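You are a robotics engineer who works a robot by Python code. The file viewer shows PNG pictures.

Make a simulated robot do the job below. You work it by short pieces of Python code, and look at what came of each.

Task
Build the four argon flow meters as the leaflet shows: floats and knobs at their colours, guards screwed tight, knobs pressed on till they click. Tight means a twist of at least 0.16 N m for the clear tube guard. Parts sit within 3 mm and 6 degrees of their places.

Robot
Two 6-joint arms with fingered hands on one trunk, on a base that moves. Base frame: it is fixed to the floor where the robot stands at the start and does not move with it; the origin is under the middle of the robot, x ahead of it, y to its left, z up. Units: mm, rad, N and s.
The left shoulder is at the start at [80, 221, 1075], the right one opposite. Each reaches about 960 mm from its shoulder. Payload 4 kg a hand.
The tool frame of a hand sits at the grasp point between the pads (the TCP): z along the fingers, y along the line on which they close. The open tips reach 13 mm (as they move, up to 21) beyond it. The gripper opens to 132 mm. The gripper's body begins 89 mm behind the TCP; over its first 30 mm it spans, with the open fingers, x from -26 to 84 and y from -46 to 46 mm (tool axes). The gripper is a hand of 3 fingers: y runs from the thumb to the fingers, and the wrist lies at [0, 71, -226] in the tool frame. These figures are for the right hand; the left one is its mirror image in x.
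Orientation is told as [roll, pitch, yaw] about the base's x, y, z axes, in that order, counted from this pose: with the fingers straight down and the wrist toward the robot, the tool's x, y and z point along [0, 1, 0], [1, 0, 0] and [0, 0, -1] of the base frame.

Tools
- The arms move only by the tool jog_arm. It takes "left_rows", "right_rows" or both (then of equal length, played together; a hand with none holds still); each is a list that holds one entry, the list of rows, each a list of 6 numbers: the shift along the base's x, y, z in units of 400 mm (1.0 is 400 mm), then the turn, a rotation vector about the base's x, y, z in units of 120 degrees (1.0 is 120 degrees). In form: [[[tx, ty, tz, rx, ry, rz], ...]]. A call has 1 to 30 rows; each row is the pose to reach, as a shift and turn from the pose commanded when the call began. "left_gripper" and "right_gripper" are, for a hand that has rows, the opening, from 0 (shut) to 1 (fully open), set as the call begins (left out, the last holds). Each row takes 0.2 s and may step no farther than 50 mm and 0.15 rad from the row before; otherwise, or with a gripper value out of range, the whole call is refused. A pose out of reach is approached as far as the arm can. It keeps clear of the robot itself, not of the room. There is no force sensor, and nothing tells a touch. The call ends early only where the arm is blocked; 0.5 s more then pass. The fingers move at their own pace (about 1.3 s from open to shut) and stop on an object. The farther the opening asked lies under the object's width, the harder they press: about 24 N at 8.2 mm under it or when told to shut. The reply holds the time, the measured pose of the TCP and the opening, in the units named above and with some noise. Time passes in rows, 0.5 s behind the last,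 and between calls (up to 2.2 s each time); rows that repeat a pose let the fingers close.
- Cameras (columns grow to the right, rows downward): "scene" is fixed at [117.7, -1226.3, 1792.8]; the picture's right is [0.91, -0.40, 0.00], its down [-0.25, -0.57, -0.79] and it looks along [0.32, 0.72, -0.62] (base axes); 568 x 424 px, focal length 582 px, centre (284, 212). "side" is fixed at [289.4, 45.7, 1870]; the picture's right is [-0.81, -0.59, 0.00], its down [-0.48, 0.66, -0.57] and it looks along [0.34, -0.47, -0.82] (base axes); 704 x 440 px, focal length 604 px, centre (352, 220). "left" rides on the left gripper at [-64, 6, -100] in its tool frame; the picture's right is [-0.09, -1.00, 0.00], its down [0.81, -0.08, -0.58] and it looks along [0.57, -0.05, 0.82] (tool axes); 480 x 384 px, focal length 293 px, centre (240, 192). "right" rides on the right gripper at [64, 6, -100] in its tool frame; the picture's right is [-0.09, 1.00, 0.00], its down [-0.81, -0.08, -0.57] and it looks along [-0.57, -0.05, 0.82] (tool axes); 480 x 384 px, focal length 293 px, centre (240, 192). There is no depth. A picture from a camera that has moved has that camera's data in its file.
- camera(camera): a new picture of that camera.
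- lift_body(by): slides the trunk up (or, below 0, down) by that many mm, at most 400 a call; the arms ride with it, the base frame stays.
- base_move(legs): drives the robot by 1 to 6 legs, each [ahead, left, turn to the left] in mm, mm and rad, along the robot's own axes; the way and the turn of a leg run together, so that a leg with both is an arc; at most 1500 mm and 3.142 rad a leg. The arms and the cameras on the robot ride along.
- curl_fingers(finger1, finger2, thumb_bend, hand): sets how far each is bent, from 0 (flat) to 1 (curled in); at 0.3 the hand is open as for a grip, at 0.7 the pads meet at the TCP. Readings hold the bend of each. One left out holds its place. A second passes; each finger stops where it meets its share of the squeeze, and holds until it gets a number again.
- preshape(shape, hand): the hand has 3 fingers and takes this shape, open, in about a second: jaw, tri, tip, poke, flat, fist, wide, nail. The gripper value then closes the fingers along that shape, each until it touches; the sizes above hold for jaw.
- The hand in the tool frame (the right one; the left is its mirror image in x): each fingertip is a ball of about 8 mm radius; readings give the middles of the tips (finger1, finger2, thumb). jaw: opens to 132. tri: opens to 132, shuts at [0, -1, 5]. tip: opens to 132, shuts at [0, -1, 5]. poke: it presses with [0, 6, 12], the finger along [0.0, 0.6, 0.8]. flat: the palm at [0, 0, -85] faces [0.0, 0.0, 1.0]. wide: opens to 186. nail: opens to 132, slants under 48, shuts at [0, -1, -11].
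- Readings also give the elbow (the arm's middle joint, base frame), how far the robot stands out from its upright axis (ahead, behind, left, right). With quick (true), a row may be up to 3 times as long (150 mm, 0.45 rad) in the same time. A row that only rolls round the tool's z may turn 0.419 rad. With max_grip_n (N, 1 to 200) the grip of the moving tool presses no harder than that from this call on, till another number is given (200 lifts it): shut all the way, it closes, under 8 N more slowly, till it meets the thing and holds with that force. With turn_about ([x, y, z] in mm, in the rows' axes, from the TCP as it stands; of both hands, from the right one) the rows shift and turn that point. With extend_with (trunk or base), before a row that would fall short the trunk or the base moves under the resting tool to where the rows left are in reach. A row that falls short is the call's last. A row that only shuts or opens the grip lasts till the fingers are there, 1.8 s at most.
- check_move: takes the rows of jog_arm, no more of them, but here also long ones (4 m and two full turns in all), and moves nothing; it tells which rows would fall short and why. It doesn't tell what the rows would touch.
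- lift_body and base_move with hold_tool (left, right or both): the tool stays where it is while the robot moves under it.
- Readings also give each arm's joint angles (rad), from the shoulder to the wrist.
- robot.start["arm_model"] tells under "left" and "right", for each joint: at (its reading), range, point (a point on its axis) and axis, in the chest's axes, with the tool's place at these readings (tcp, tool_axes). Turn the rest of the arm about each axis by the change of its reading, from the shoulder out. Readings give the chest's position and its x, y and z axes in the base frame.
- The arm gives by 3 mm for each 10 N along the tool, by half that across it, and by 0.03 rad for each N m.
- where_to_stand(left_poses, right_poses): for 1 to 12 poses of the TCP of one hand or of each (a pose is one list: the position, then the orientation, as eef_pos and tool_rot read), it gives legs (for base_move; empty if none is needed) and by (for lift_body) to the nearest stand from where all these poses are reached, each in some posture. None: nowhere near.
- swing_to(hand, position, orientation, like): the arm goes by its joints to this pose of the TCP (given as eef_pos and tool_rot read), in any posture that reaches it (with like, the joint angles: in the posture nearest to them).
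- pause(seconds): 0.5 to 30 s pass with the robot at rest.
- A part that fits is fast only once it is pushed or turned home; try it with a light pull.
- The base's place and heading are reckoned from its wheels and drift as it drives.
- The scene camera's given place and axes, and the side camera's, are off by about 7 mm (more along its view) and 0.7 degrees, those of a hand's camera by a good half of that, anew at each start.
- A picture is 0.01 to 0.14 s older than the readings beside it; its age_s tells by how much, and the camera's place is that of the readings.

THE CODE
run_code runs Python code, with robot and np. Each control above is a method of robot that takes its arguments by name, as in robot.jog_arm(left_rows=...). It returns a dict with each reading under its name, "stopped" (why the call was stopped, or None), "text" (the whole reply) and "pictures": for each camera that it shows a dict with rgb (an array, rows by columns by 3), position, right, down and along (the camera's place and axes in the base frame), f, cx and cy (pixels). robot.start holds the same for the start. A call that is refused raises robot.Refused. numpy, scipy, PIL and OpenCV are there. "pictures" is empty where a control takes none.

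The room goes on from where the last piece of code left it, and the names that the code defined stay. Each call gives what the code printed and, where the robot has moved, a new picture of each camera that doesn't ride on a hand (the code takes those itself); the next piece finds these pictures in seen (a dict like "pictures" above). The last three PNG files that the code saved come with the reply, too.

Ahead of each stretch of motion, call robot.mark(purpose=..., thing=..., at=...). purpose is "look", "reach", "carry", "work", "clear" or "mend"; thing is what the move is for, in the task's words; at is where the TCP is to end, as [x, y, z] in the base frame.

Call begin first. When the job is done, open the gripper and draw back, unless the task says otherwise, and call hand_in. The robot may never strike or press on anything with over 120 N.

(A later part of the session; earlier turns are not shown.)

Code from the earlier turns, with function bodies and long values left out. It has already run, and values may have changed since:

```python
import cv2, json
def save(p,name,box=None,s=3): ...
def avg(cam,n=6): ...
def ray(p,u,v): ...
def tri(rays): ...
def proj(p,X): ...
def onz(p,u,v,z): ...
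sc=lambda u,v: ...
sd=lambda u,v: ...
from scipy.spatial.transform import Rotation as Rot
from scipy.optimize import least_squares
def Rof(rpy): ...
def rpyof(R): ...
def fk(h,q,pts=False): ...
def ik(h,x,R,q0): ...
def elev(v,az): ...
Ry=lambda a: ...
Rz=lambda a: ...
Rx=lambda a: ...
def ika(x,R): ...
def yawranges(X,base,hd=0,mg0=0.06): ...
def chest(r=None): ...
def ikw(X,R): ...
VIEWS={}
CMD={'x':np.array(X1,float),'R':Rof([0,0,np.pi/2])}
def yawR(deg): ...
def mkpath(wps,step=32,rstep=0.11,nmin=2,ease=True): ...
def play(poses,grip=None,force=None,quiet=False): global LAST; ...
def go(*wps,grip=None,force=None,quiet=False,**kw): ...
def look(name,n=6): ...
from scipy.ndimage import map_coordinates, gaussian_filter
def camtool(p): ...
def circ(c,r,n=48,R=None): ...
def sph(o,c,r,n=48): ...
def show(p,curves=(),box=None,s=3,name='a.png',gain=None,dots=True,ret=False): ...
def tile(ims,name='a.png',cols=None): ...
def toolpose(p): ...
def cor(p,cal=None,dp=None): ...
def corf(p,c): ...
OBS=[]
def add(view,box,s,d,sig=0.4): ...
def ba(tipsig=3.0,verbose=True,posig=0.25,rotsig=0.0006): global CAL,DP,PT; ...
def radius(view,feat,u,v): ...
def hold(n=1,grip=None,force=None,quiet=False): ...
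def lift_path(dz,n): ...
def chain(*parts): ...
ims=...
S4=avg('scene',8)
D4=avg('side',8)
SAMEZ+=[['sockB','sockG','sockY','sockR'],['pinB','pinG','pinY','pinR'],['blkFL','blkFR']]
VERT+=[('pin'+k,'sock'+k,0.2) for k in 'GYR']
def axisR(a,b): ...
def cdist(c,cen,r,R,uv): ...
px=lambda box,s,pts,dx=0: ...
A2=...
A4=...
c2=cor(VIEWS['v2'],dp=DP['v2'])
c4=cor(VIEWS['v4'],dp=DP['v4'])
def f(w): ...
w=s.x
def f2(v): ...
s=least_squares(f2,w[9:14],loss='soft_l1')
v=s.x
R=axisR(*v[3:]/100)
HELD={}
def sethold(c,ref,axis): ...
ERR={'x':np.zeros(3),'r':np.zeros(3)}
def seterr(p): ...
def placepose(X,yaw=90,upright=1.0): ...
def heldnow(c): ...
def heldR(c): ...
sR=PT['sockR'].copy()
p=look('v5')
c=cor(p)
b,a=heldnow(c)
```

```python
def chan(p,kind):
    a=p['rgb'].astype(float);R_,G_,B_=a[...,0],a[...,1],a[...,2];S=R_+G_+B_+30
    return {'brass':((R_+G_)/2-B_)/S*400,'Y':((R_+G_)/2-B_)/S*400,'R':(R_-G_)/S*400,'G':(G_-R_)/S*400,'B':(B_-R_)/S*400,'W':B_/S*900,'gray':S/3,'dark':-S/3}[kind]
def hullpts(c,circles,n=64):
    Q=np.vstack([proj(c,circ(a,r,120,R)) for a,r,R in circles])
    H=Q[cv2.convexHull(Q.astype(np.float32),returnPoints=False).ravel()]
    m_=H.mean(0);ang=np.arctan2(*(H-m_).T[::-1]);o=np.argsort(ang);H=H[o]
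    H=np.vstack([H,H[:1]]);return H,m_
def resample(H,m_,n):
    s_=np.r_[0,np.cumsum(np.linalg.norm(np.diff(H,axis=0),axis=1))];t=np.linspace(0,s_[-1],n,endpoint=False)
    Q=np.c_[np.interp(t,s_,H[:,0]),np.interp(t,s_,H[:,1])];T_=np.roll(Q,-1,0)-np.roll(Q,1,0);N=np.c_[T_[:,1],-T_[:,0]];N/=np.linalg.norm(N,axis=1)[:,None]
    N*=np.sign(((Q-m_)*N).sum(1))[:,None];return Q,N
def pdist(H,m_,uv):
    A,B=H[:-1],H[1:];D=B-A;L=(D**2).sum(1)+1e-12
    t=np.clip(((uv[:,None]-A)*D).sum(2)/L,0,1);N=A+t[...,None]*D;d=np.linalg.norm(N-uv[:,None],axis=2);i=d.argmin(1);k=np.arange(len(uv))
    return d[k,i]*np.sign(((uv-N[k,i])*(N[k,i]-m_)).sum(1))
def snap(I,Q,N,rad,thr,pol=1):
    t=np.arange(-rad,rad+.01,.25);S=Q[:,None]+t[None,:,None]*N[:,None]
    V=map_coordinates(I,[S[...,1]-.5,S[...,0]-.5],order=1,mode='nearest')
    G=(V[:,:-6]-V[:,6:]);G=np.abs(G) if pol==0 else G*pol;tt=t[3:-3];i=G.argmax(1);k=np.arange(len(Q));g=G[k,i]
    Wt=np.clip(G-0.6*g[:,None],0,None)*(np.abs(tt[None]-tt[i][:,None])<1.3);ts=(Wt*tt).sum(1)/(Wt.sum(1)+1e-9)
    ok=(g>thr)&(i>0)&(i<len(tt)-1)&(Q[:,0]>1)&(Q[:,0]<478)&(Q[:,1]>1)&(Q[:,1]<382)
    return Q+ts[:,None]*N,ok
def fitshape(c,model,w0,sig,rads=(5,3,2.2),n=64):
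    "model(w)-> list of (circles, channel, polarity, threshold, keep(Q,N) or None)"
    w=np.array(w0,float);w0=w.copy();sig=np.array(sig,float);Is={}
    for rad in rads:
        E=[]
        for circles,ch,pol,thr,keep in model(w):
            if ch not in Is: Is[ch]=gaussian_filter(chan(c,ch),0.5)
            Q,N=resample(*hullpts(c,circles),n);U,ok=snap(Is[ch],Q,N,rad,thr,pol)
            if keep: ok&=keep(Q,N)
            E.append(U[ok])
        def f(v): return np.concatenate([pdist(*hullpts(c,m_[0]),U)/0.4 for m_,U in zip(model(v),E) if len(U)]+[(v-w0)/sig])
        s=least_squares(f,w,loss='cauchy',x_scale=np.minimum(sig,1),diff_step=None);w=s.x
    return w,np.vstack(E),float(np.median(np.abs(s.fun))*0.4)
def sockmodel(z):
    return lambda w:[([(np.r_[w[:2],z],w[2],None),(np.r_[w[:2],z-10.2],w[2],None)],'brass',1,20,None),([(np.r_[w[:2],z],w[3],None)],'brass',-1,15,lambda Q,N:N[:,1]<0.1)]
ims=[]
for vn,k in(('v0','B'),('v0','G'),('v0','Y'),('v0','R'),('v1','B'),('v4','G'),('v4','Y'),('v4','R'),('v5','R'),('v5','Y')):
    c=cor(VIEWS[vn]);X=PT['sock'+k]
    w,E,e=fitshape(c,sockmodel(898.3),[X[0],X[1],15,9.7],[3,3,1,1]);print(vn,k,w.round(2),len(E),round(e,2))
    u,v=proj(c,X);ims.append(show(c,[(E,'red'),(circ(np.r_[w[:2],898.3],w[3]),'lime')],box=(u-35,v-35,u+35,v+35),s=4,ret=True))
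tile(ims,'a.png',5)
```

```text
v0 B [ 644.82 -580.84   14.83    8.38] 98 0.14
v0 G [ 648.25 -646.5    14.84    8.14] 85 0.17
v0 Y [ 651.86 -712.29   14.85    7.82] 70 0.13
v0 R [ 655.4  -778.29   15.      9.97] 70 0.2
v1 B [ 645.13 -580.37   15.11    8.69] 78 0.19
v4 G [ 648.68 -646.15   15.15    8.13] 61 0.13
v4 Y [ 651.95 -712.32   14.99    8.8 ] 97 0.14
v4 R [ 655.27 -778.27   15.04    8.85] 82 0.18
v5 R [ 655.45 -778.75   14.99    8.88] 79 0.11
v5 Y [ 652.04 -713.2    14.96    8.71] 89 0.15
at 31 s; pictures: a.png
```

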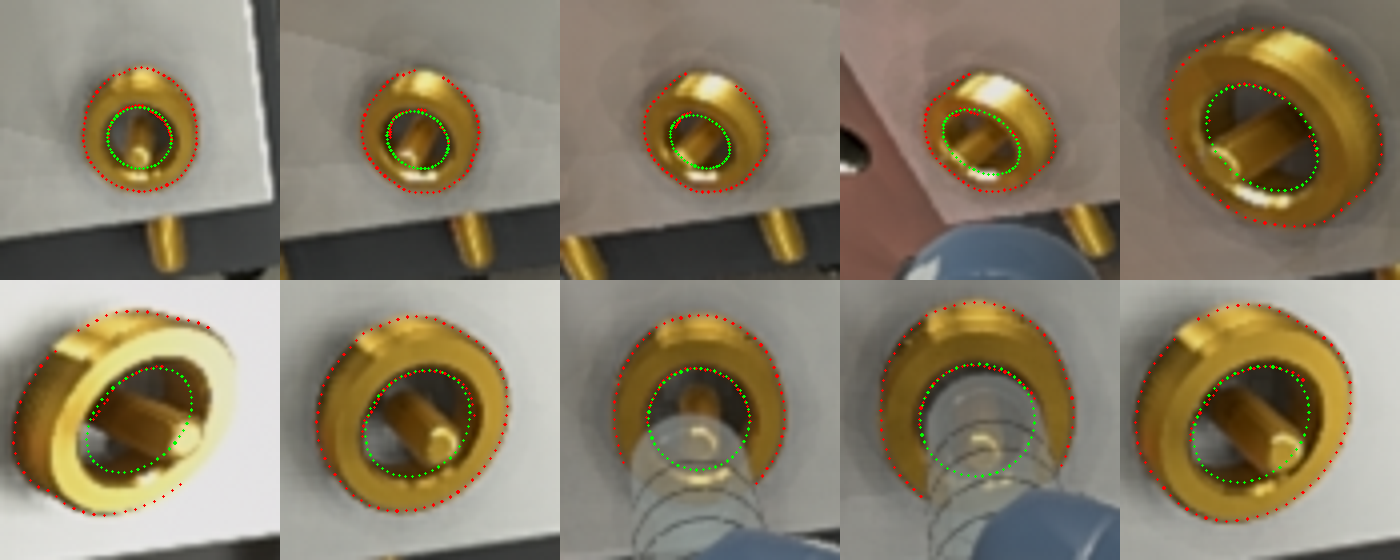

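```python
def sockmodel(z): return lambda w:[([(np.r_[w[:2],z],15,None),(np.r_[w[:2],z-10.2],15,None)],'brass',1,20,None)]
x=CMD['x']+[-0.55,-1.05,0];R=CMD['R']
r=play([(x+[0,0,dz],R) for dz in(-0.8,-2.5,-5.5,-9,-12.5,-15.2)])
p=look('v6');c=cor(p);b,a=heldnow(c);print(toolpose(p)[0]-CMD['x'],'bottom',b.round(2),a.round(3),r['right_fingertips'])
w,E,e=fitshape(c,sockmodel(898.3),sR[:2],[3,3]);print(w,e)
show(c,[(E,'lime')]+[(circ(b+a*s_,9,R=heldR(c)),'red') for s_ in (20,90)],box=(200,70,300,220),s=8,name='a.png',gain=1)
```

```text
t=33.0 n=6 cmd=[ 652.1 -782.5  968.8] err=[0.9 0.7 6.7] rot=[-0.006 -0.004 -0.003] gap=10.4 mg=0.77 
[ 0.07800085 -0.974971    7.05774909] bottom [ 656.02 -780.86  894.68] [-0.009  0.01   1.   ] [[11.8, 5.8, 4.5], [-11.7, 15.2, 3.7], [0.2, -10.7, 1.2]]
[ 654.86208484 -780.11353387] 0.13081139596384475
at 33 s; pictures: scene, side, a.png
```

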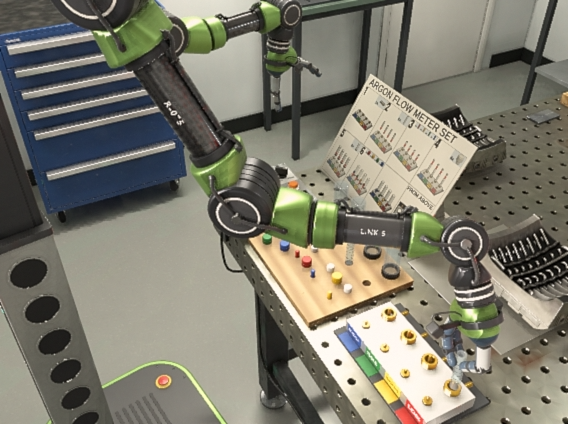

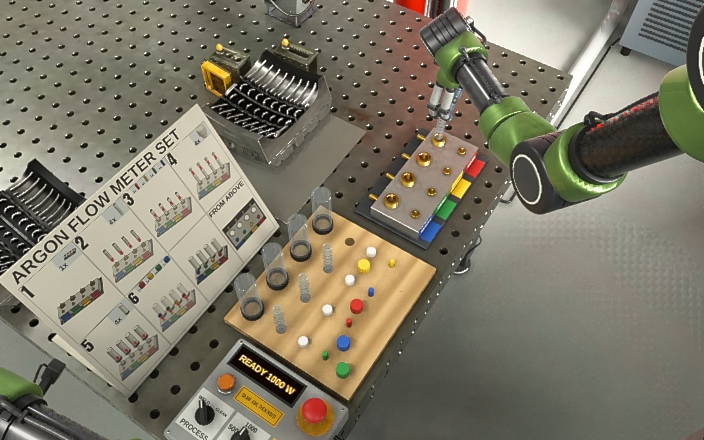

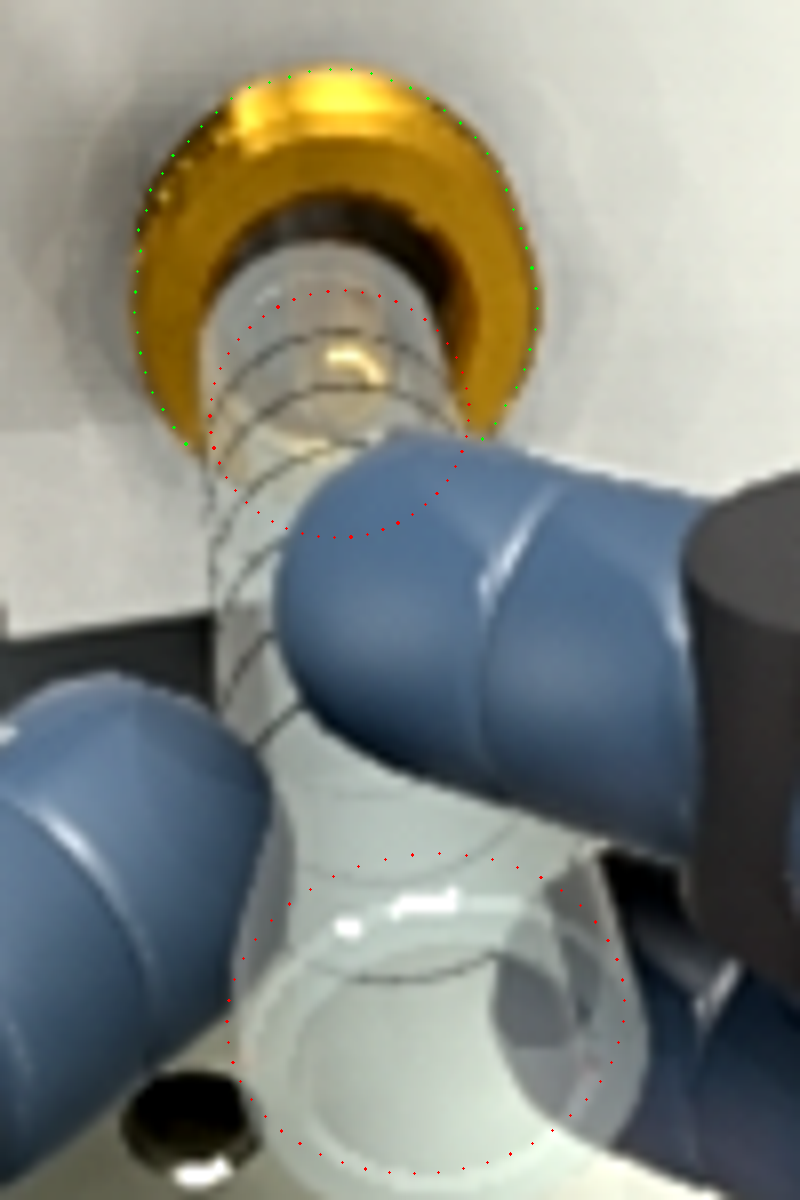

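```python
pp=robot.camera(camera='right')['pictures']['right'];print('at rest',toolpose(pp)[0]-CMD['x'],Rot.from_matrix(toolpose(pp)[1]@CMD['R'].T).as_rotvec())
print('v6',toolpose(VIEWS['v6'])[0]-CMD['x'],Rot.from_matrix(toolpose(VIEWS['v6'])[1]@CMD['R'].T).as_rotvec())
print(fitshape(cor(pp),sockmodel(898.3),sR[:2],[3,3])[0])
robot.mark(purpose='mend',thing='flow tube',at=(CMD['x']+[0,0,10]).tolist())
x=CMD['x'].copy();R=CMD['R']
r=play([(x+[0,0,dz],R) for dz in(5,10)]);print(r['right_fingertips'],r['chest position'],r['right_joint angles'])
for i in range(6):
    pp=robot.camera(camera='right')['pictures']['right'];print((toolpose(pp)[0]-CMD['x']).round(2),Rot.from_matrix(toolpose(pp)[1]@CMD['R'].T).as_rotvec().round(4),pp['age_s'],fitshape(cor(pp),sockmodel(898.3),sR[:2],[3,3])[0].round(2))
```

```text
at rest [ 0.07800085 -0.974971    7.05774909] [-0.00920791 -0.00696063 -0.00440531]
v6 [ 0.07800085 -0.974971    7.05774909] [-0.00920791 -0.00696063 -0.00440531]
[ 654.86131723 -780.1098448 ]
t=34.2 n=2 cmd=[ 652.1 -782.5  978.8] err=[-0.2 -0.4  0.3] rot=[-0.003 -0.001 -0.005] gap=8.2 mg=0.79 
[[11.6, 6.6, 4.8], [-12.1, 13.7, 4.8], [0.2, -13.0, 3.2]] [105.6, -236.0, 1580.8] [0.803, 0.356, 0.0, 1.227, -0.557, -1.223, -2.065]
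[-1.48 -0.08 -0.45] [-0.0043 -0.0023 -0.0042] 0.029 [ 654.52 -778.57]
[-1.48 -0.08 -0.45] [-0.0043 -0.0023 -0.0042] 0.029 [ 654.52 -778.57]
[-1.48 -0.08 -0.45] [-0.0043 -0.0023 -0.0042] 0.029 [ 654.53 -778.56]
[-1.48 -0.08 -0.45] [-0.0043 -0.0023 -0.0042] 0.029 [ 654.53 -778.56]
[-1.48 -0.08 -0.45] [-0.0043 -0.0023 -0.0042] 0.029 [ 654.52 -778.56]
[-1.48 -0.08 -0.45] [-0.0043 -0.0023 -0.0042] 0.029 [ 654.52 -778.56]
at 34 s; pictures: scene, side
```

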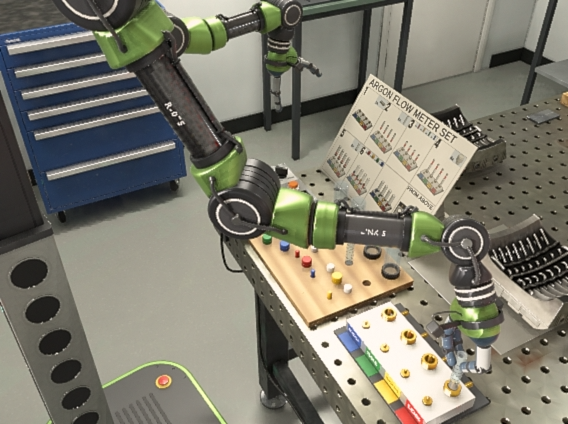

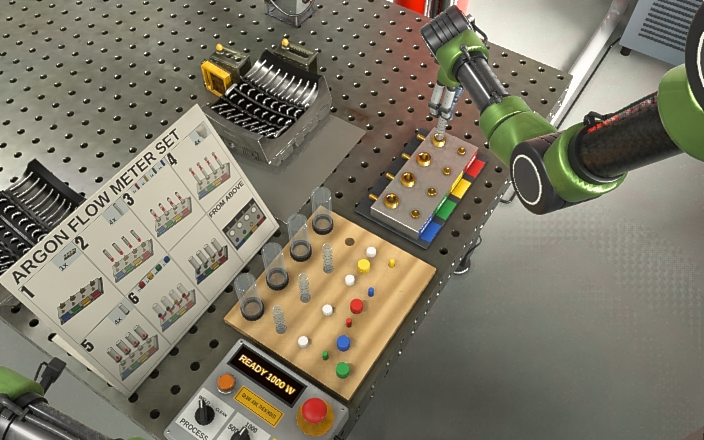

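```python
p=look('v7');c=cor(p);seterr(p);b,a=heldnow(c);print(b.round(2),a.round(3))
w,E,e=fitshape(c,sockmodel(898.3),sR[:2],[3,3]);print(w,e, fitshape(c,sockmodel(898.3),PT['sockY'][:2],[3,3])[0])
show(c,[(E,'lime')],box=(200,70,300,230),s=8,name='a.png',gain=1)
```

```text
track err [-1.48 -0.08 -0.45] [-0.0043 -0.0023 -0.0042]
[ 654.09 -779.57  897.16] [-0.005  0.005  1.   ]
[ 654.51713072 -778.56477726] 0.14996588949565282 [ 651.17594656 -713.11818417]
at 34 s; pictures: a.png
```

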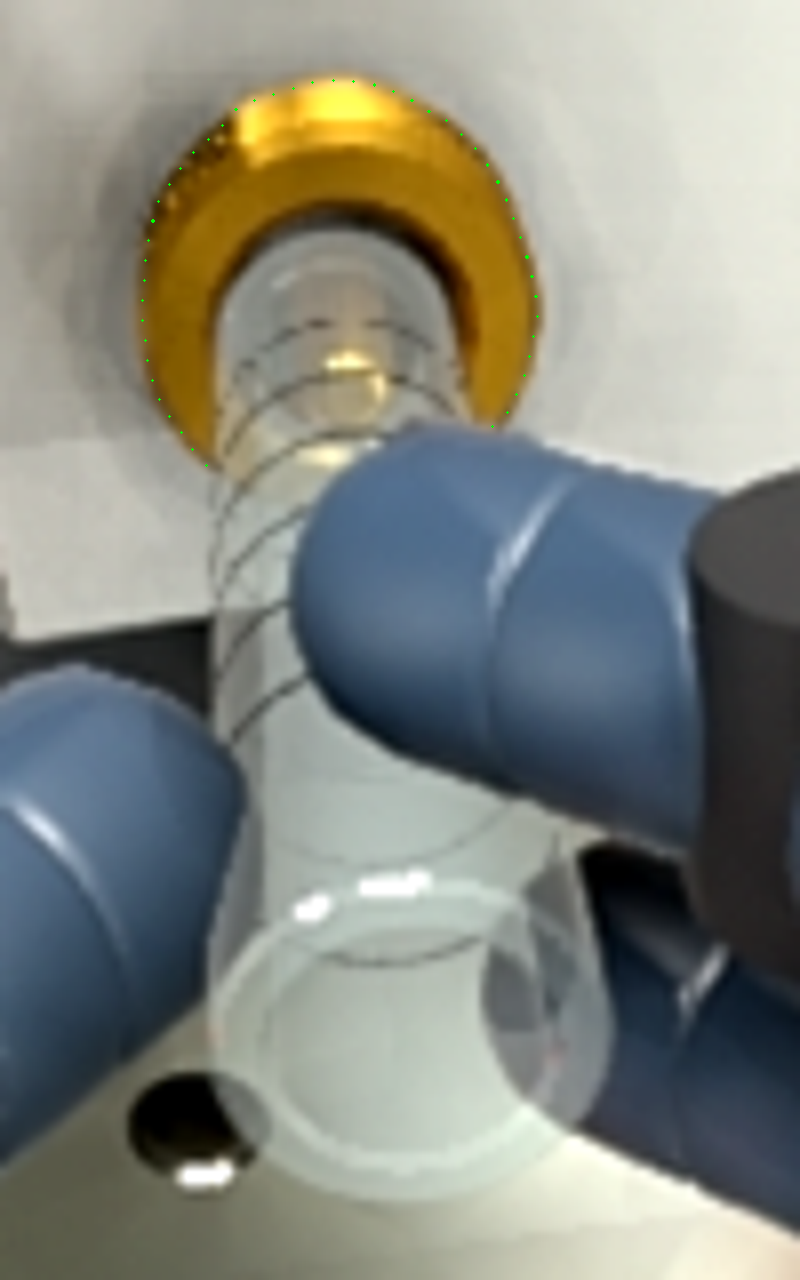

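```python
ims=[]
for vn,k in(('v7','Y'),('v4','Y'),('v4','R'),('v1','B'),('v5','R'),('v7','R')):
    c=cor(VIEWS[vn]);X=PT['sock'+k]
    w,E,e=fitshape(c,sockmodel(898.3),X[:2],[3,3]);X=np.r_[w,898.3]
    u,v=proj(c,X);ims.append(show(c,[(circ(X,10,24),'lime'),(circ(X,15,24),'lime'),(circ(X-[0,0,10.2],15,24),'red'),(circ(X+[0,0,12],3,12),'cyan')],box=(u-32,v-34,u+32,v+30),s=8,ret=True,gain=0.8))
tile(ims,'a.png',3)
```

```text
at 34 s; pictures: a.png
```

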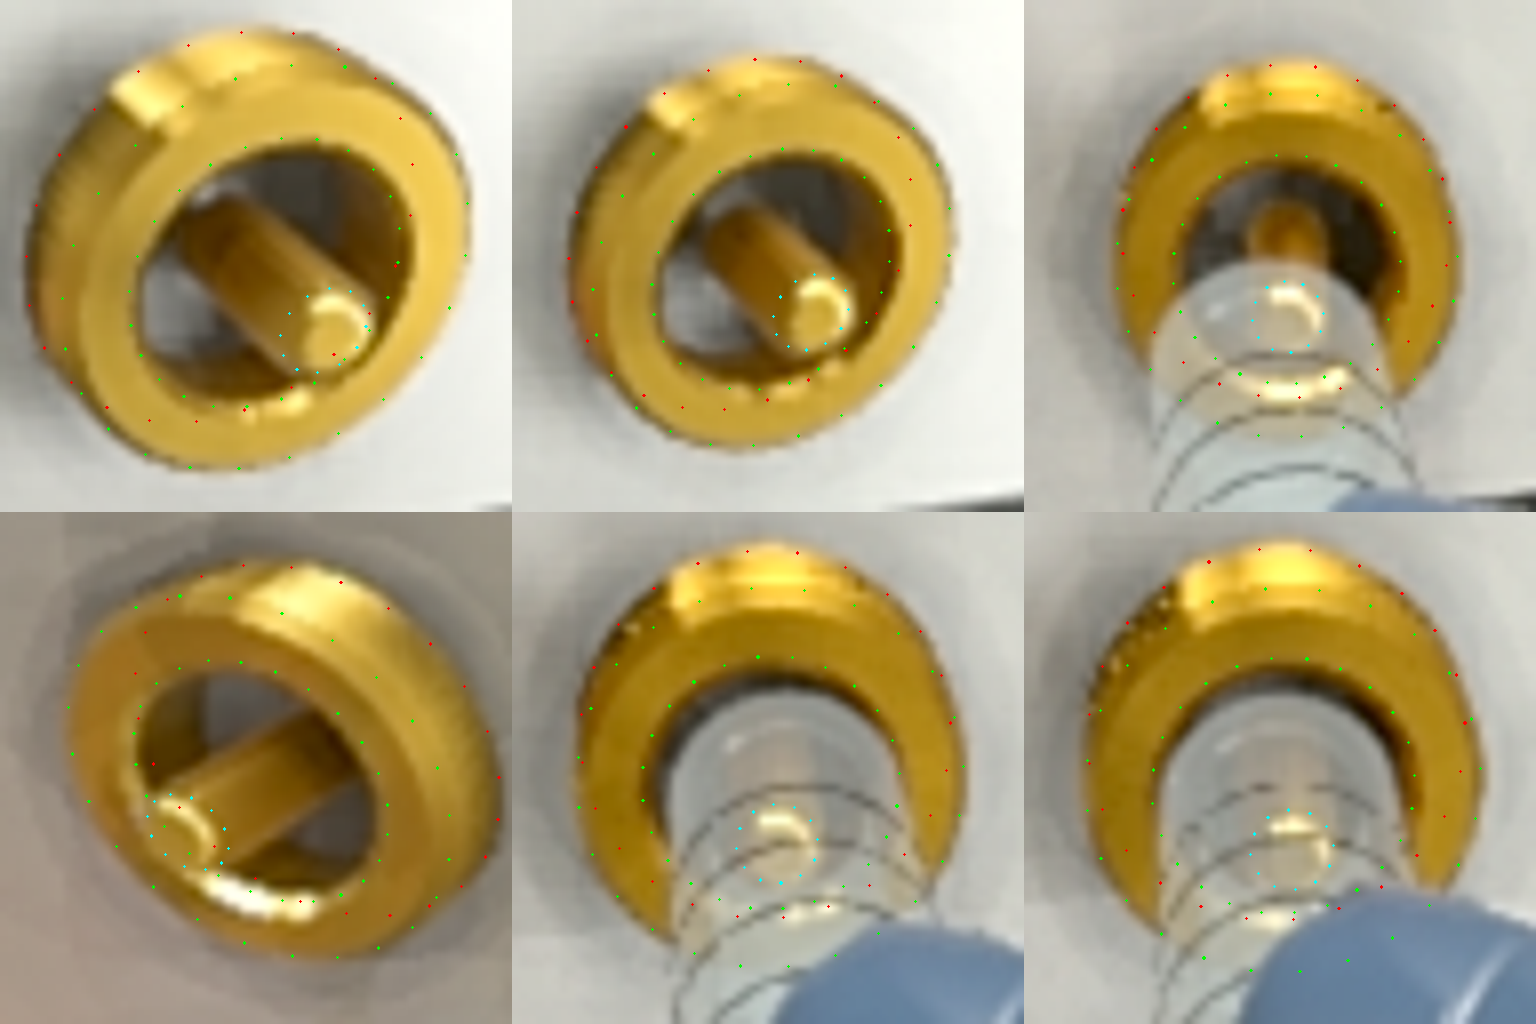

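```python
robot.mark(purpose='carry',thing='flow tube',at=(CMD['x']+[0,0,-13]).tolist())
x=CMD['x']+[-0.4,0.5,0];R=CMD['R']
r=play([(x+[0,0,dz],R) for dz in(0,-1,-2.2,-3.5)])
p=look('v8');c=cor(p);b,a=heldnow(c);w,E,e=fitshape(c,sockmodel(898.3),sR[:2],[3,3]);print(toolpose(p)[0]-CMD['x'],'b-S',(b-np.r_[w,898.3]).round(2),r['right_fingertips'])
tile([show(VIEWS[k],box=(205,70,290,230),s=8,gain=1,ret=True) for k in('v7','v8')],'a.png')
```

```text
t=35.3 n=4 cmd=[ 651.7 -782.   975.3] err=[ 0.   1.8 -0.6] rot=[-0.003 -0.001 -0.003] gap=8.2 mg=0.79 
[-0.33756672  0.65163926  0.74185259] b-S [-0.14  0.19 -3.45] [[11.6, 6.6, 4.8], [-12.1, 13.7, 4.8], [0.0, -13.1, 3.1]]
at 35 s; pictures: scene, side, a.png
```

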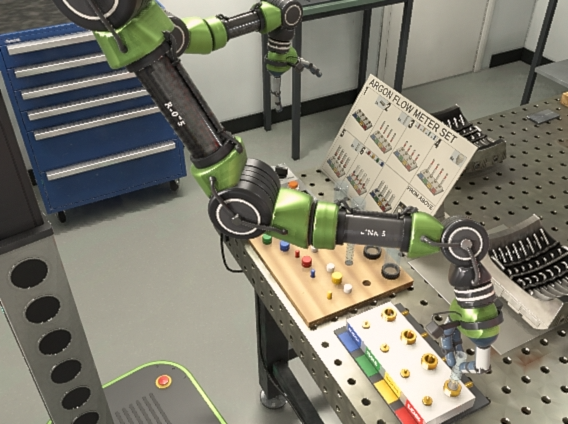

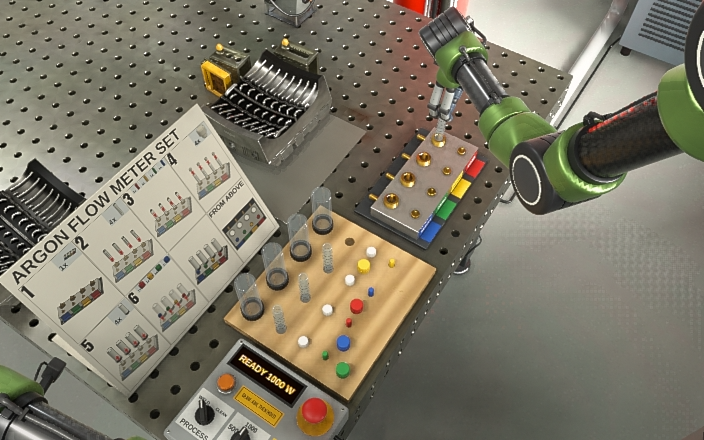

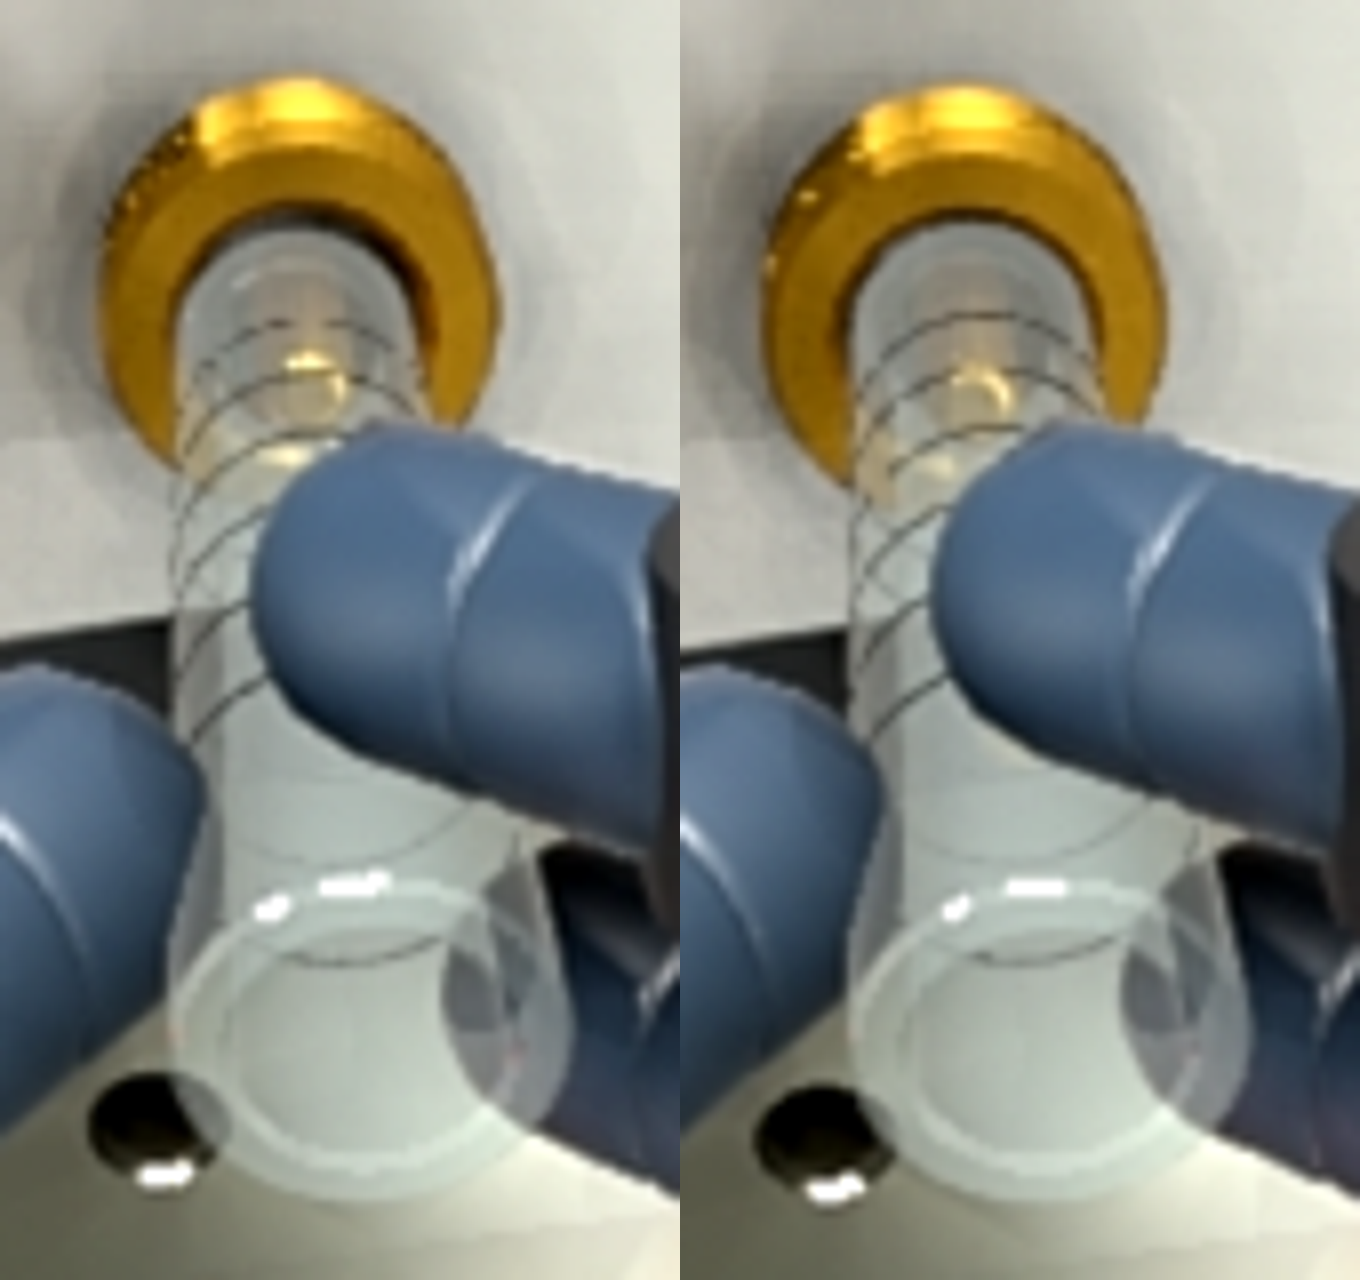

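```python
x=CMD['x']+[0,-0.2,0];R=CMD['R']
r=play([(x+[0,0,dz],R) for dz in(-2,-5,-7.5,-9)])
p=look('v9');c=cor(p);b,a=heldnow(c);w,E,e=fitshape(c,sockmodel(898.3),sR[:2],[3,3]);print(toolpose(p)[0]-CMD['x'],'b-S',(b-np.r_[w,898.3]).round(2),r['right_fingertips'])
tile([show(VIEWS[k],box=(205,70,290,230),s=8,gain=1,ret=True) for k in('v8','v9')],'a.png')
```

```text
t=36.4 n=4 cmd=[ 651.7 -782.2  966.3] err=[-0.7  0.9 -0.2] rot=[-0.003 -0.001 -0.005] gap=8.2 mg=0.80 
[-1.02487555 -0.36785869 -0.51853276] b-S [  0.2   -0.22 -13.7 ] [[11.6, 6.6, 4.8], [-12.1, 13.7, 4.8], [0.0, -13.1, 3.1]]
at 36 s; pictures: scene, side, a.png
```

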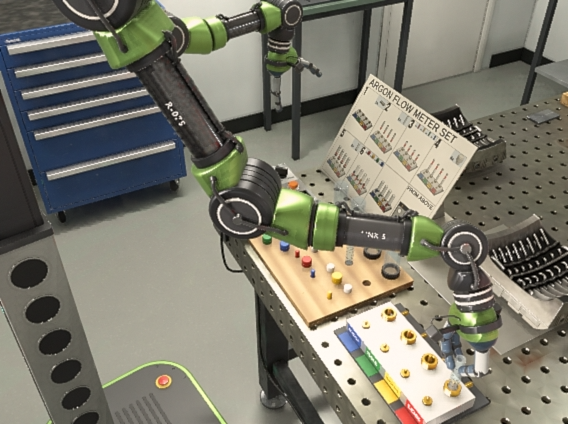

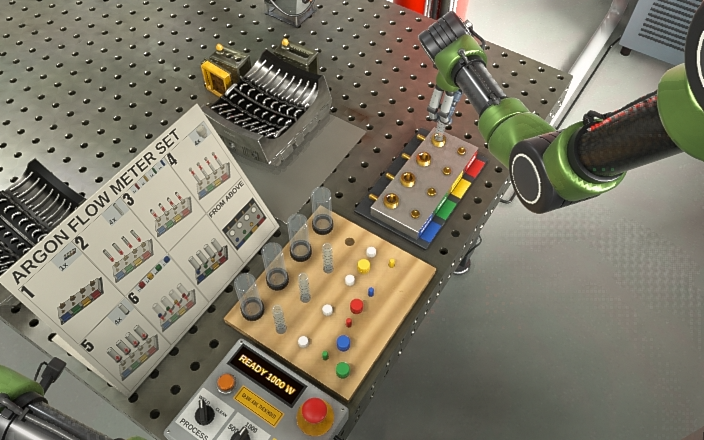

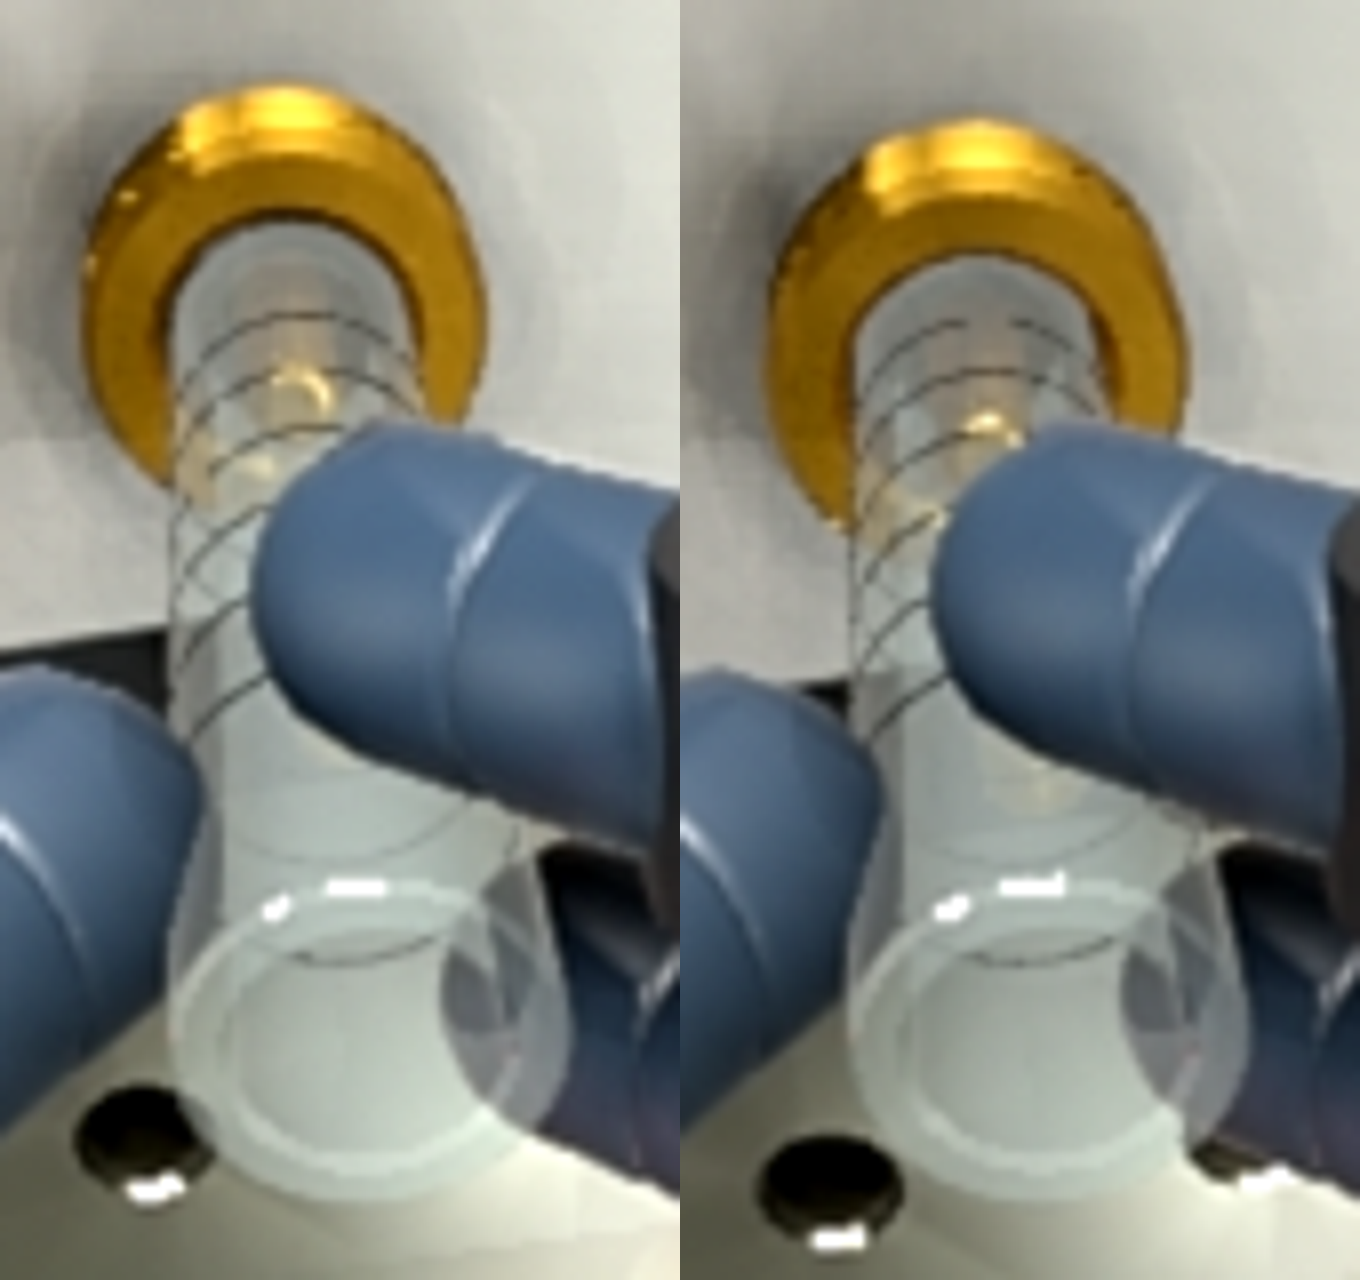

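```python
x=CMD['x'].copy();R=CMD['R']
r=play([(x+[0,0,dz],R) for dz in(-1.5,-3)])
p=look('v10');c=cor(p);b,a=heldnow(c);w,E,e=fitshape(c,sockmodel(898.3),sR[:2],[3,3]);print(toolpose(p)[0]-CMD['x'],'b-S',(b-np.r_[w,898.3]).round(2),r['right_fingertips'])
tile([show(VIEWS[k],box=(205,70,290,230),s=8,gain=1,ret=True) for k in('v9','v10')],'a.png')
```

```text
t=37.3 n=2 cmd=[ 651.7 -782.2  963.3] err=[0.8 0.2 2.5] rot=[-0.004 -0.002 -0.003] gap=8.1 mg=0.82 
[ 0.81614308 -0.30869819  1.80922177] b-S [  0.43  -0.65 -14.37] [[11.7, 5.6, 5.4], [-12.1, 13.7, 4.8], [-0.2, -12.9, 2.2]]
at 37 s; pictures: scene, side, a.png
```

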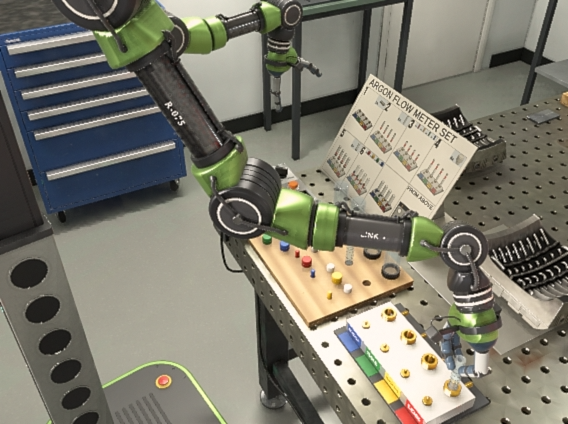

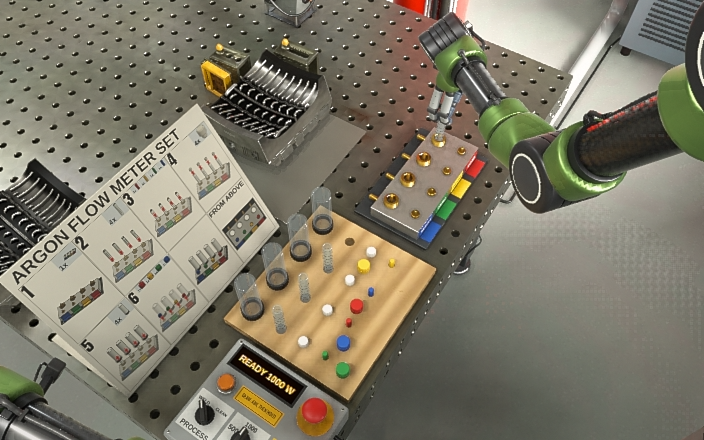

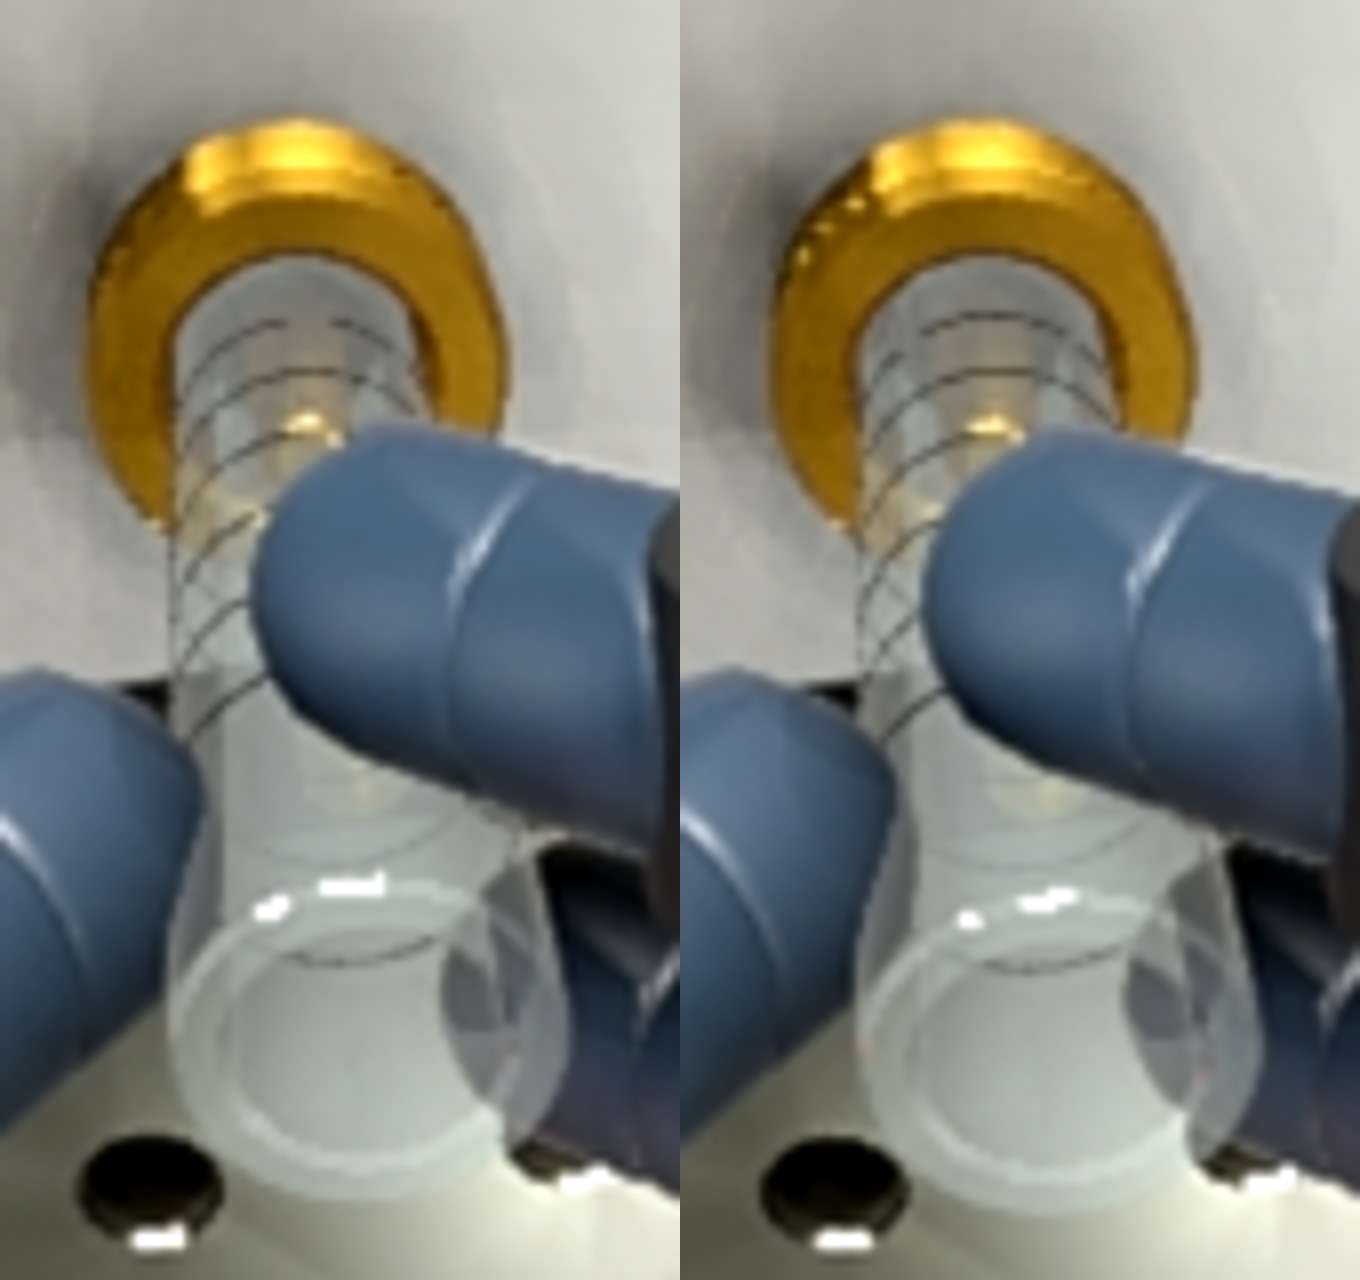

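```python
ZB=886.5; ZS=898.5
def sockmodel(z=ZS): return lambda w:[([(np.r_[w[:2],z-1.0],15,None),(np.r_[w[:2],z],14,None),(np.r_[w[:2],z-12],15,None)],'brass',1,20,None)]
for vn,k in(('v0','B'),('v0','G'),('v0','Y'),('v0','R'),('v1','B'),('v4','G'),('v4','Y'),('v4','R'),('v5','R'),('v5','Y'),('v8','R'),('v8','Y'),('v9','Y')):
    w,E,e=fitshape(cor(VIEWS[vn]),sockmodel(),PT['sock'+k][:2],[3,3]);print(vn,k,w.round(2),round(e,2),end=' | ')
def same(n=1): return [(CMD['x'].copy(),CMD['R'])]*n
x=CMD['x'].copy();t3=PT['tb3']
robot.mark(purpose='clear',thing='flow tube',at=(x+[0,0,35]).tolist())
r=play(chain(same,lambda:lift_path(34,3)),grip=40)
p=look('v11')
g=np.array([t3[0]+0.5,t3[1]-2.5,941])
robot.mark(purpose='reach',thing='flow tube',at=g.tolist())
r=go((x+[0,40,48],yawR(90)),[g[0],g[1]-50,1005],[g[0],g[1],975],g,step=36)
p=look('v12');c=cor(p);seterr(p)
show(cor(VIEWS['v11']),[(circ(np.r_[655.8,-778.4,976.5],9),'red')],name='a.png',s=2.5)
show(c,[(circ(np.r_[t3[:2],948.5],9),'red'),(circ(t3,10),'lime')],box=(150,70,370,260),s=5,name='b.png')
```

```text
v0 B [ 645.2  -580.82] 0.15 | v0 G [ 648.74 -646.87] 0.23 | v0 Y [ 652.26 -712.91] 0.26 | v0 R [ 655.82 -779.19] 0.14 | v1 B [ 645.59 -581.01] 0.18 | v4 G [ 648.98 -645.54] 0.14 | v4 Y [ 652.21 -712.05] 0.13 | v4 R [ 655.54 -778.19] 0.09 | v5 R [ 655.79 -778.72] 0.1 | v5 Y [ 652.34 -712.87] 0.14 | v8 R [ 655.24 -778.5 ] 0.15 | v8 Y [ 652.06 -712.37] 0.12 | v9 Y [ 651.1  -713.67] 0.18 | t=39.9 n=4 cmd=[ 651.7 -782.2  997.3] err=[ 0.4  0.1 -1.1] rot=[-0.003 -0.001 -0.004] gap=39.0 mg=0.74 
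t=44.1 n=14 cmd=[ 659.7 -393.2  941. ] err=[-0.4 -0.9 -0.8] rot=[-0.    -0.003 -0.002] gap=39.0 mg=0.21 
track err [-2.27 -0.06  0.6 ] [-0.0007 -0.0015 -0.003 ]
at 44 s; pictures: scene, side, a.png, b.png
```

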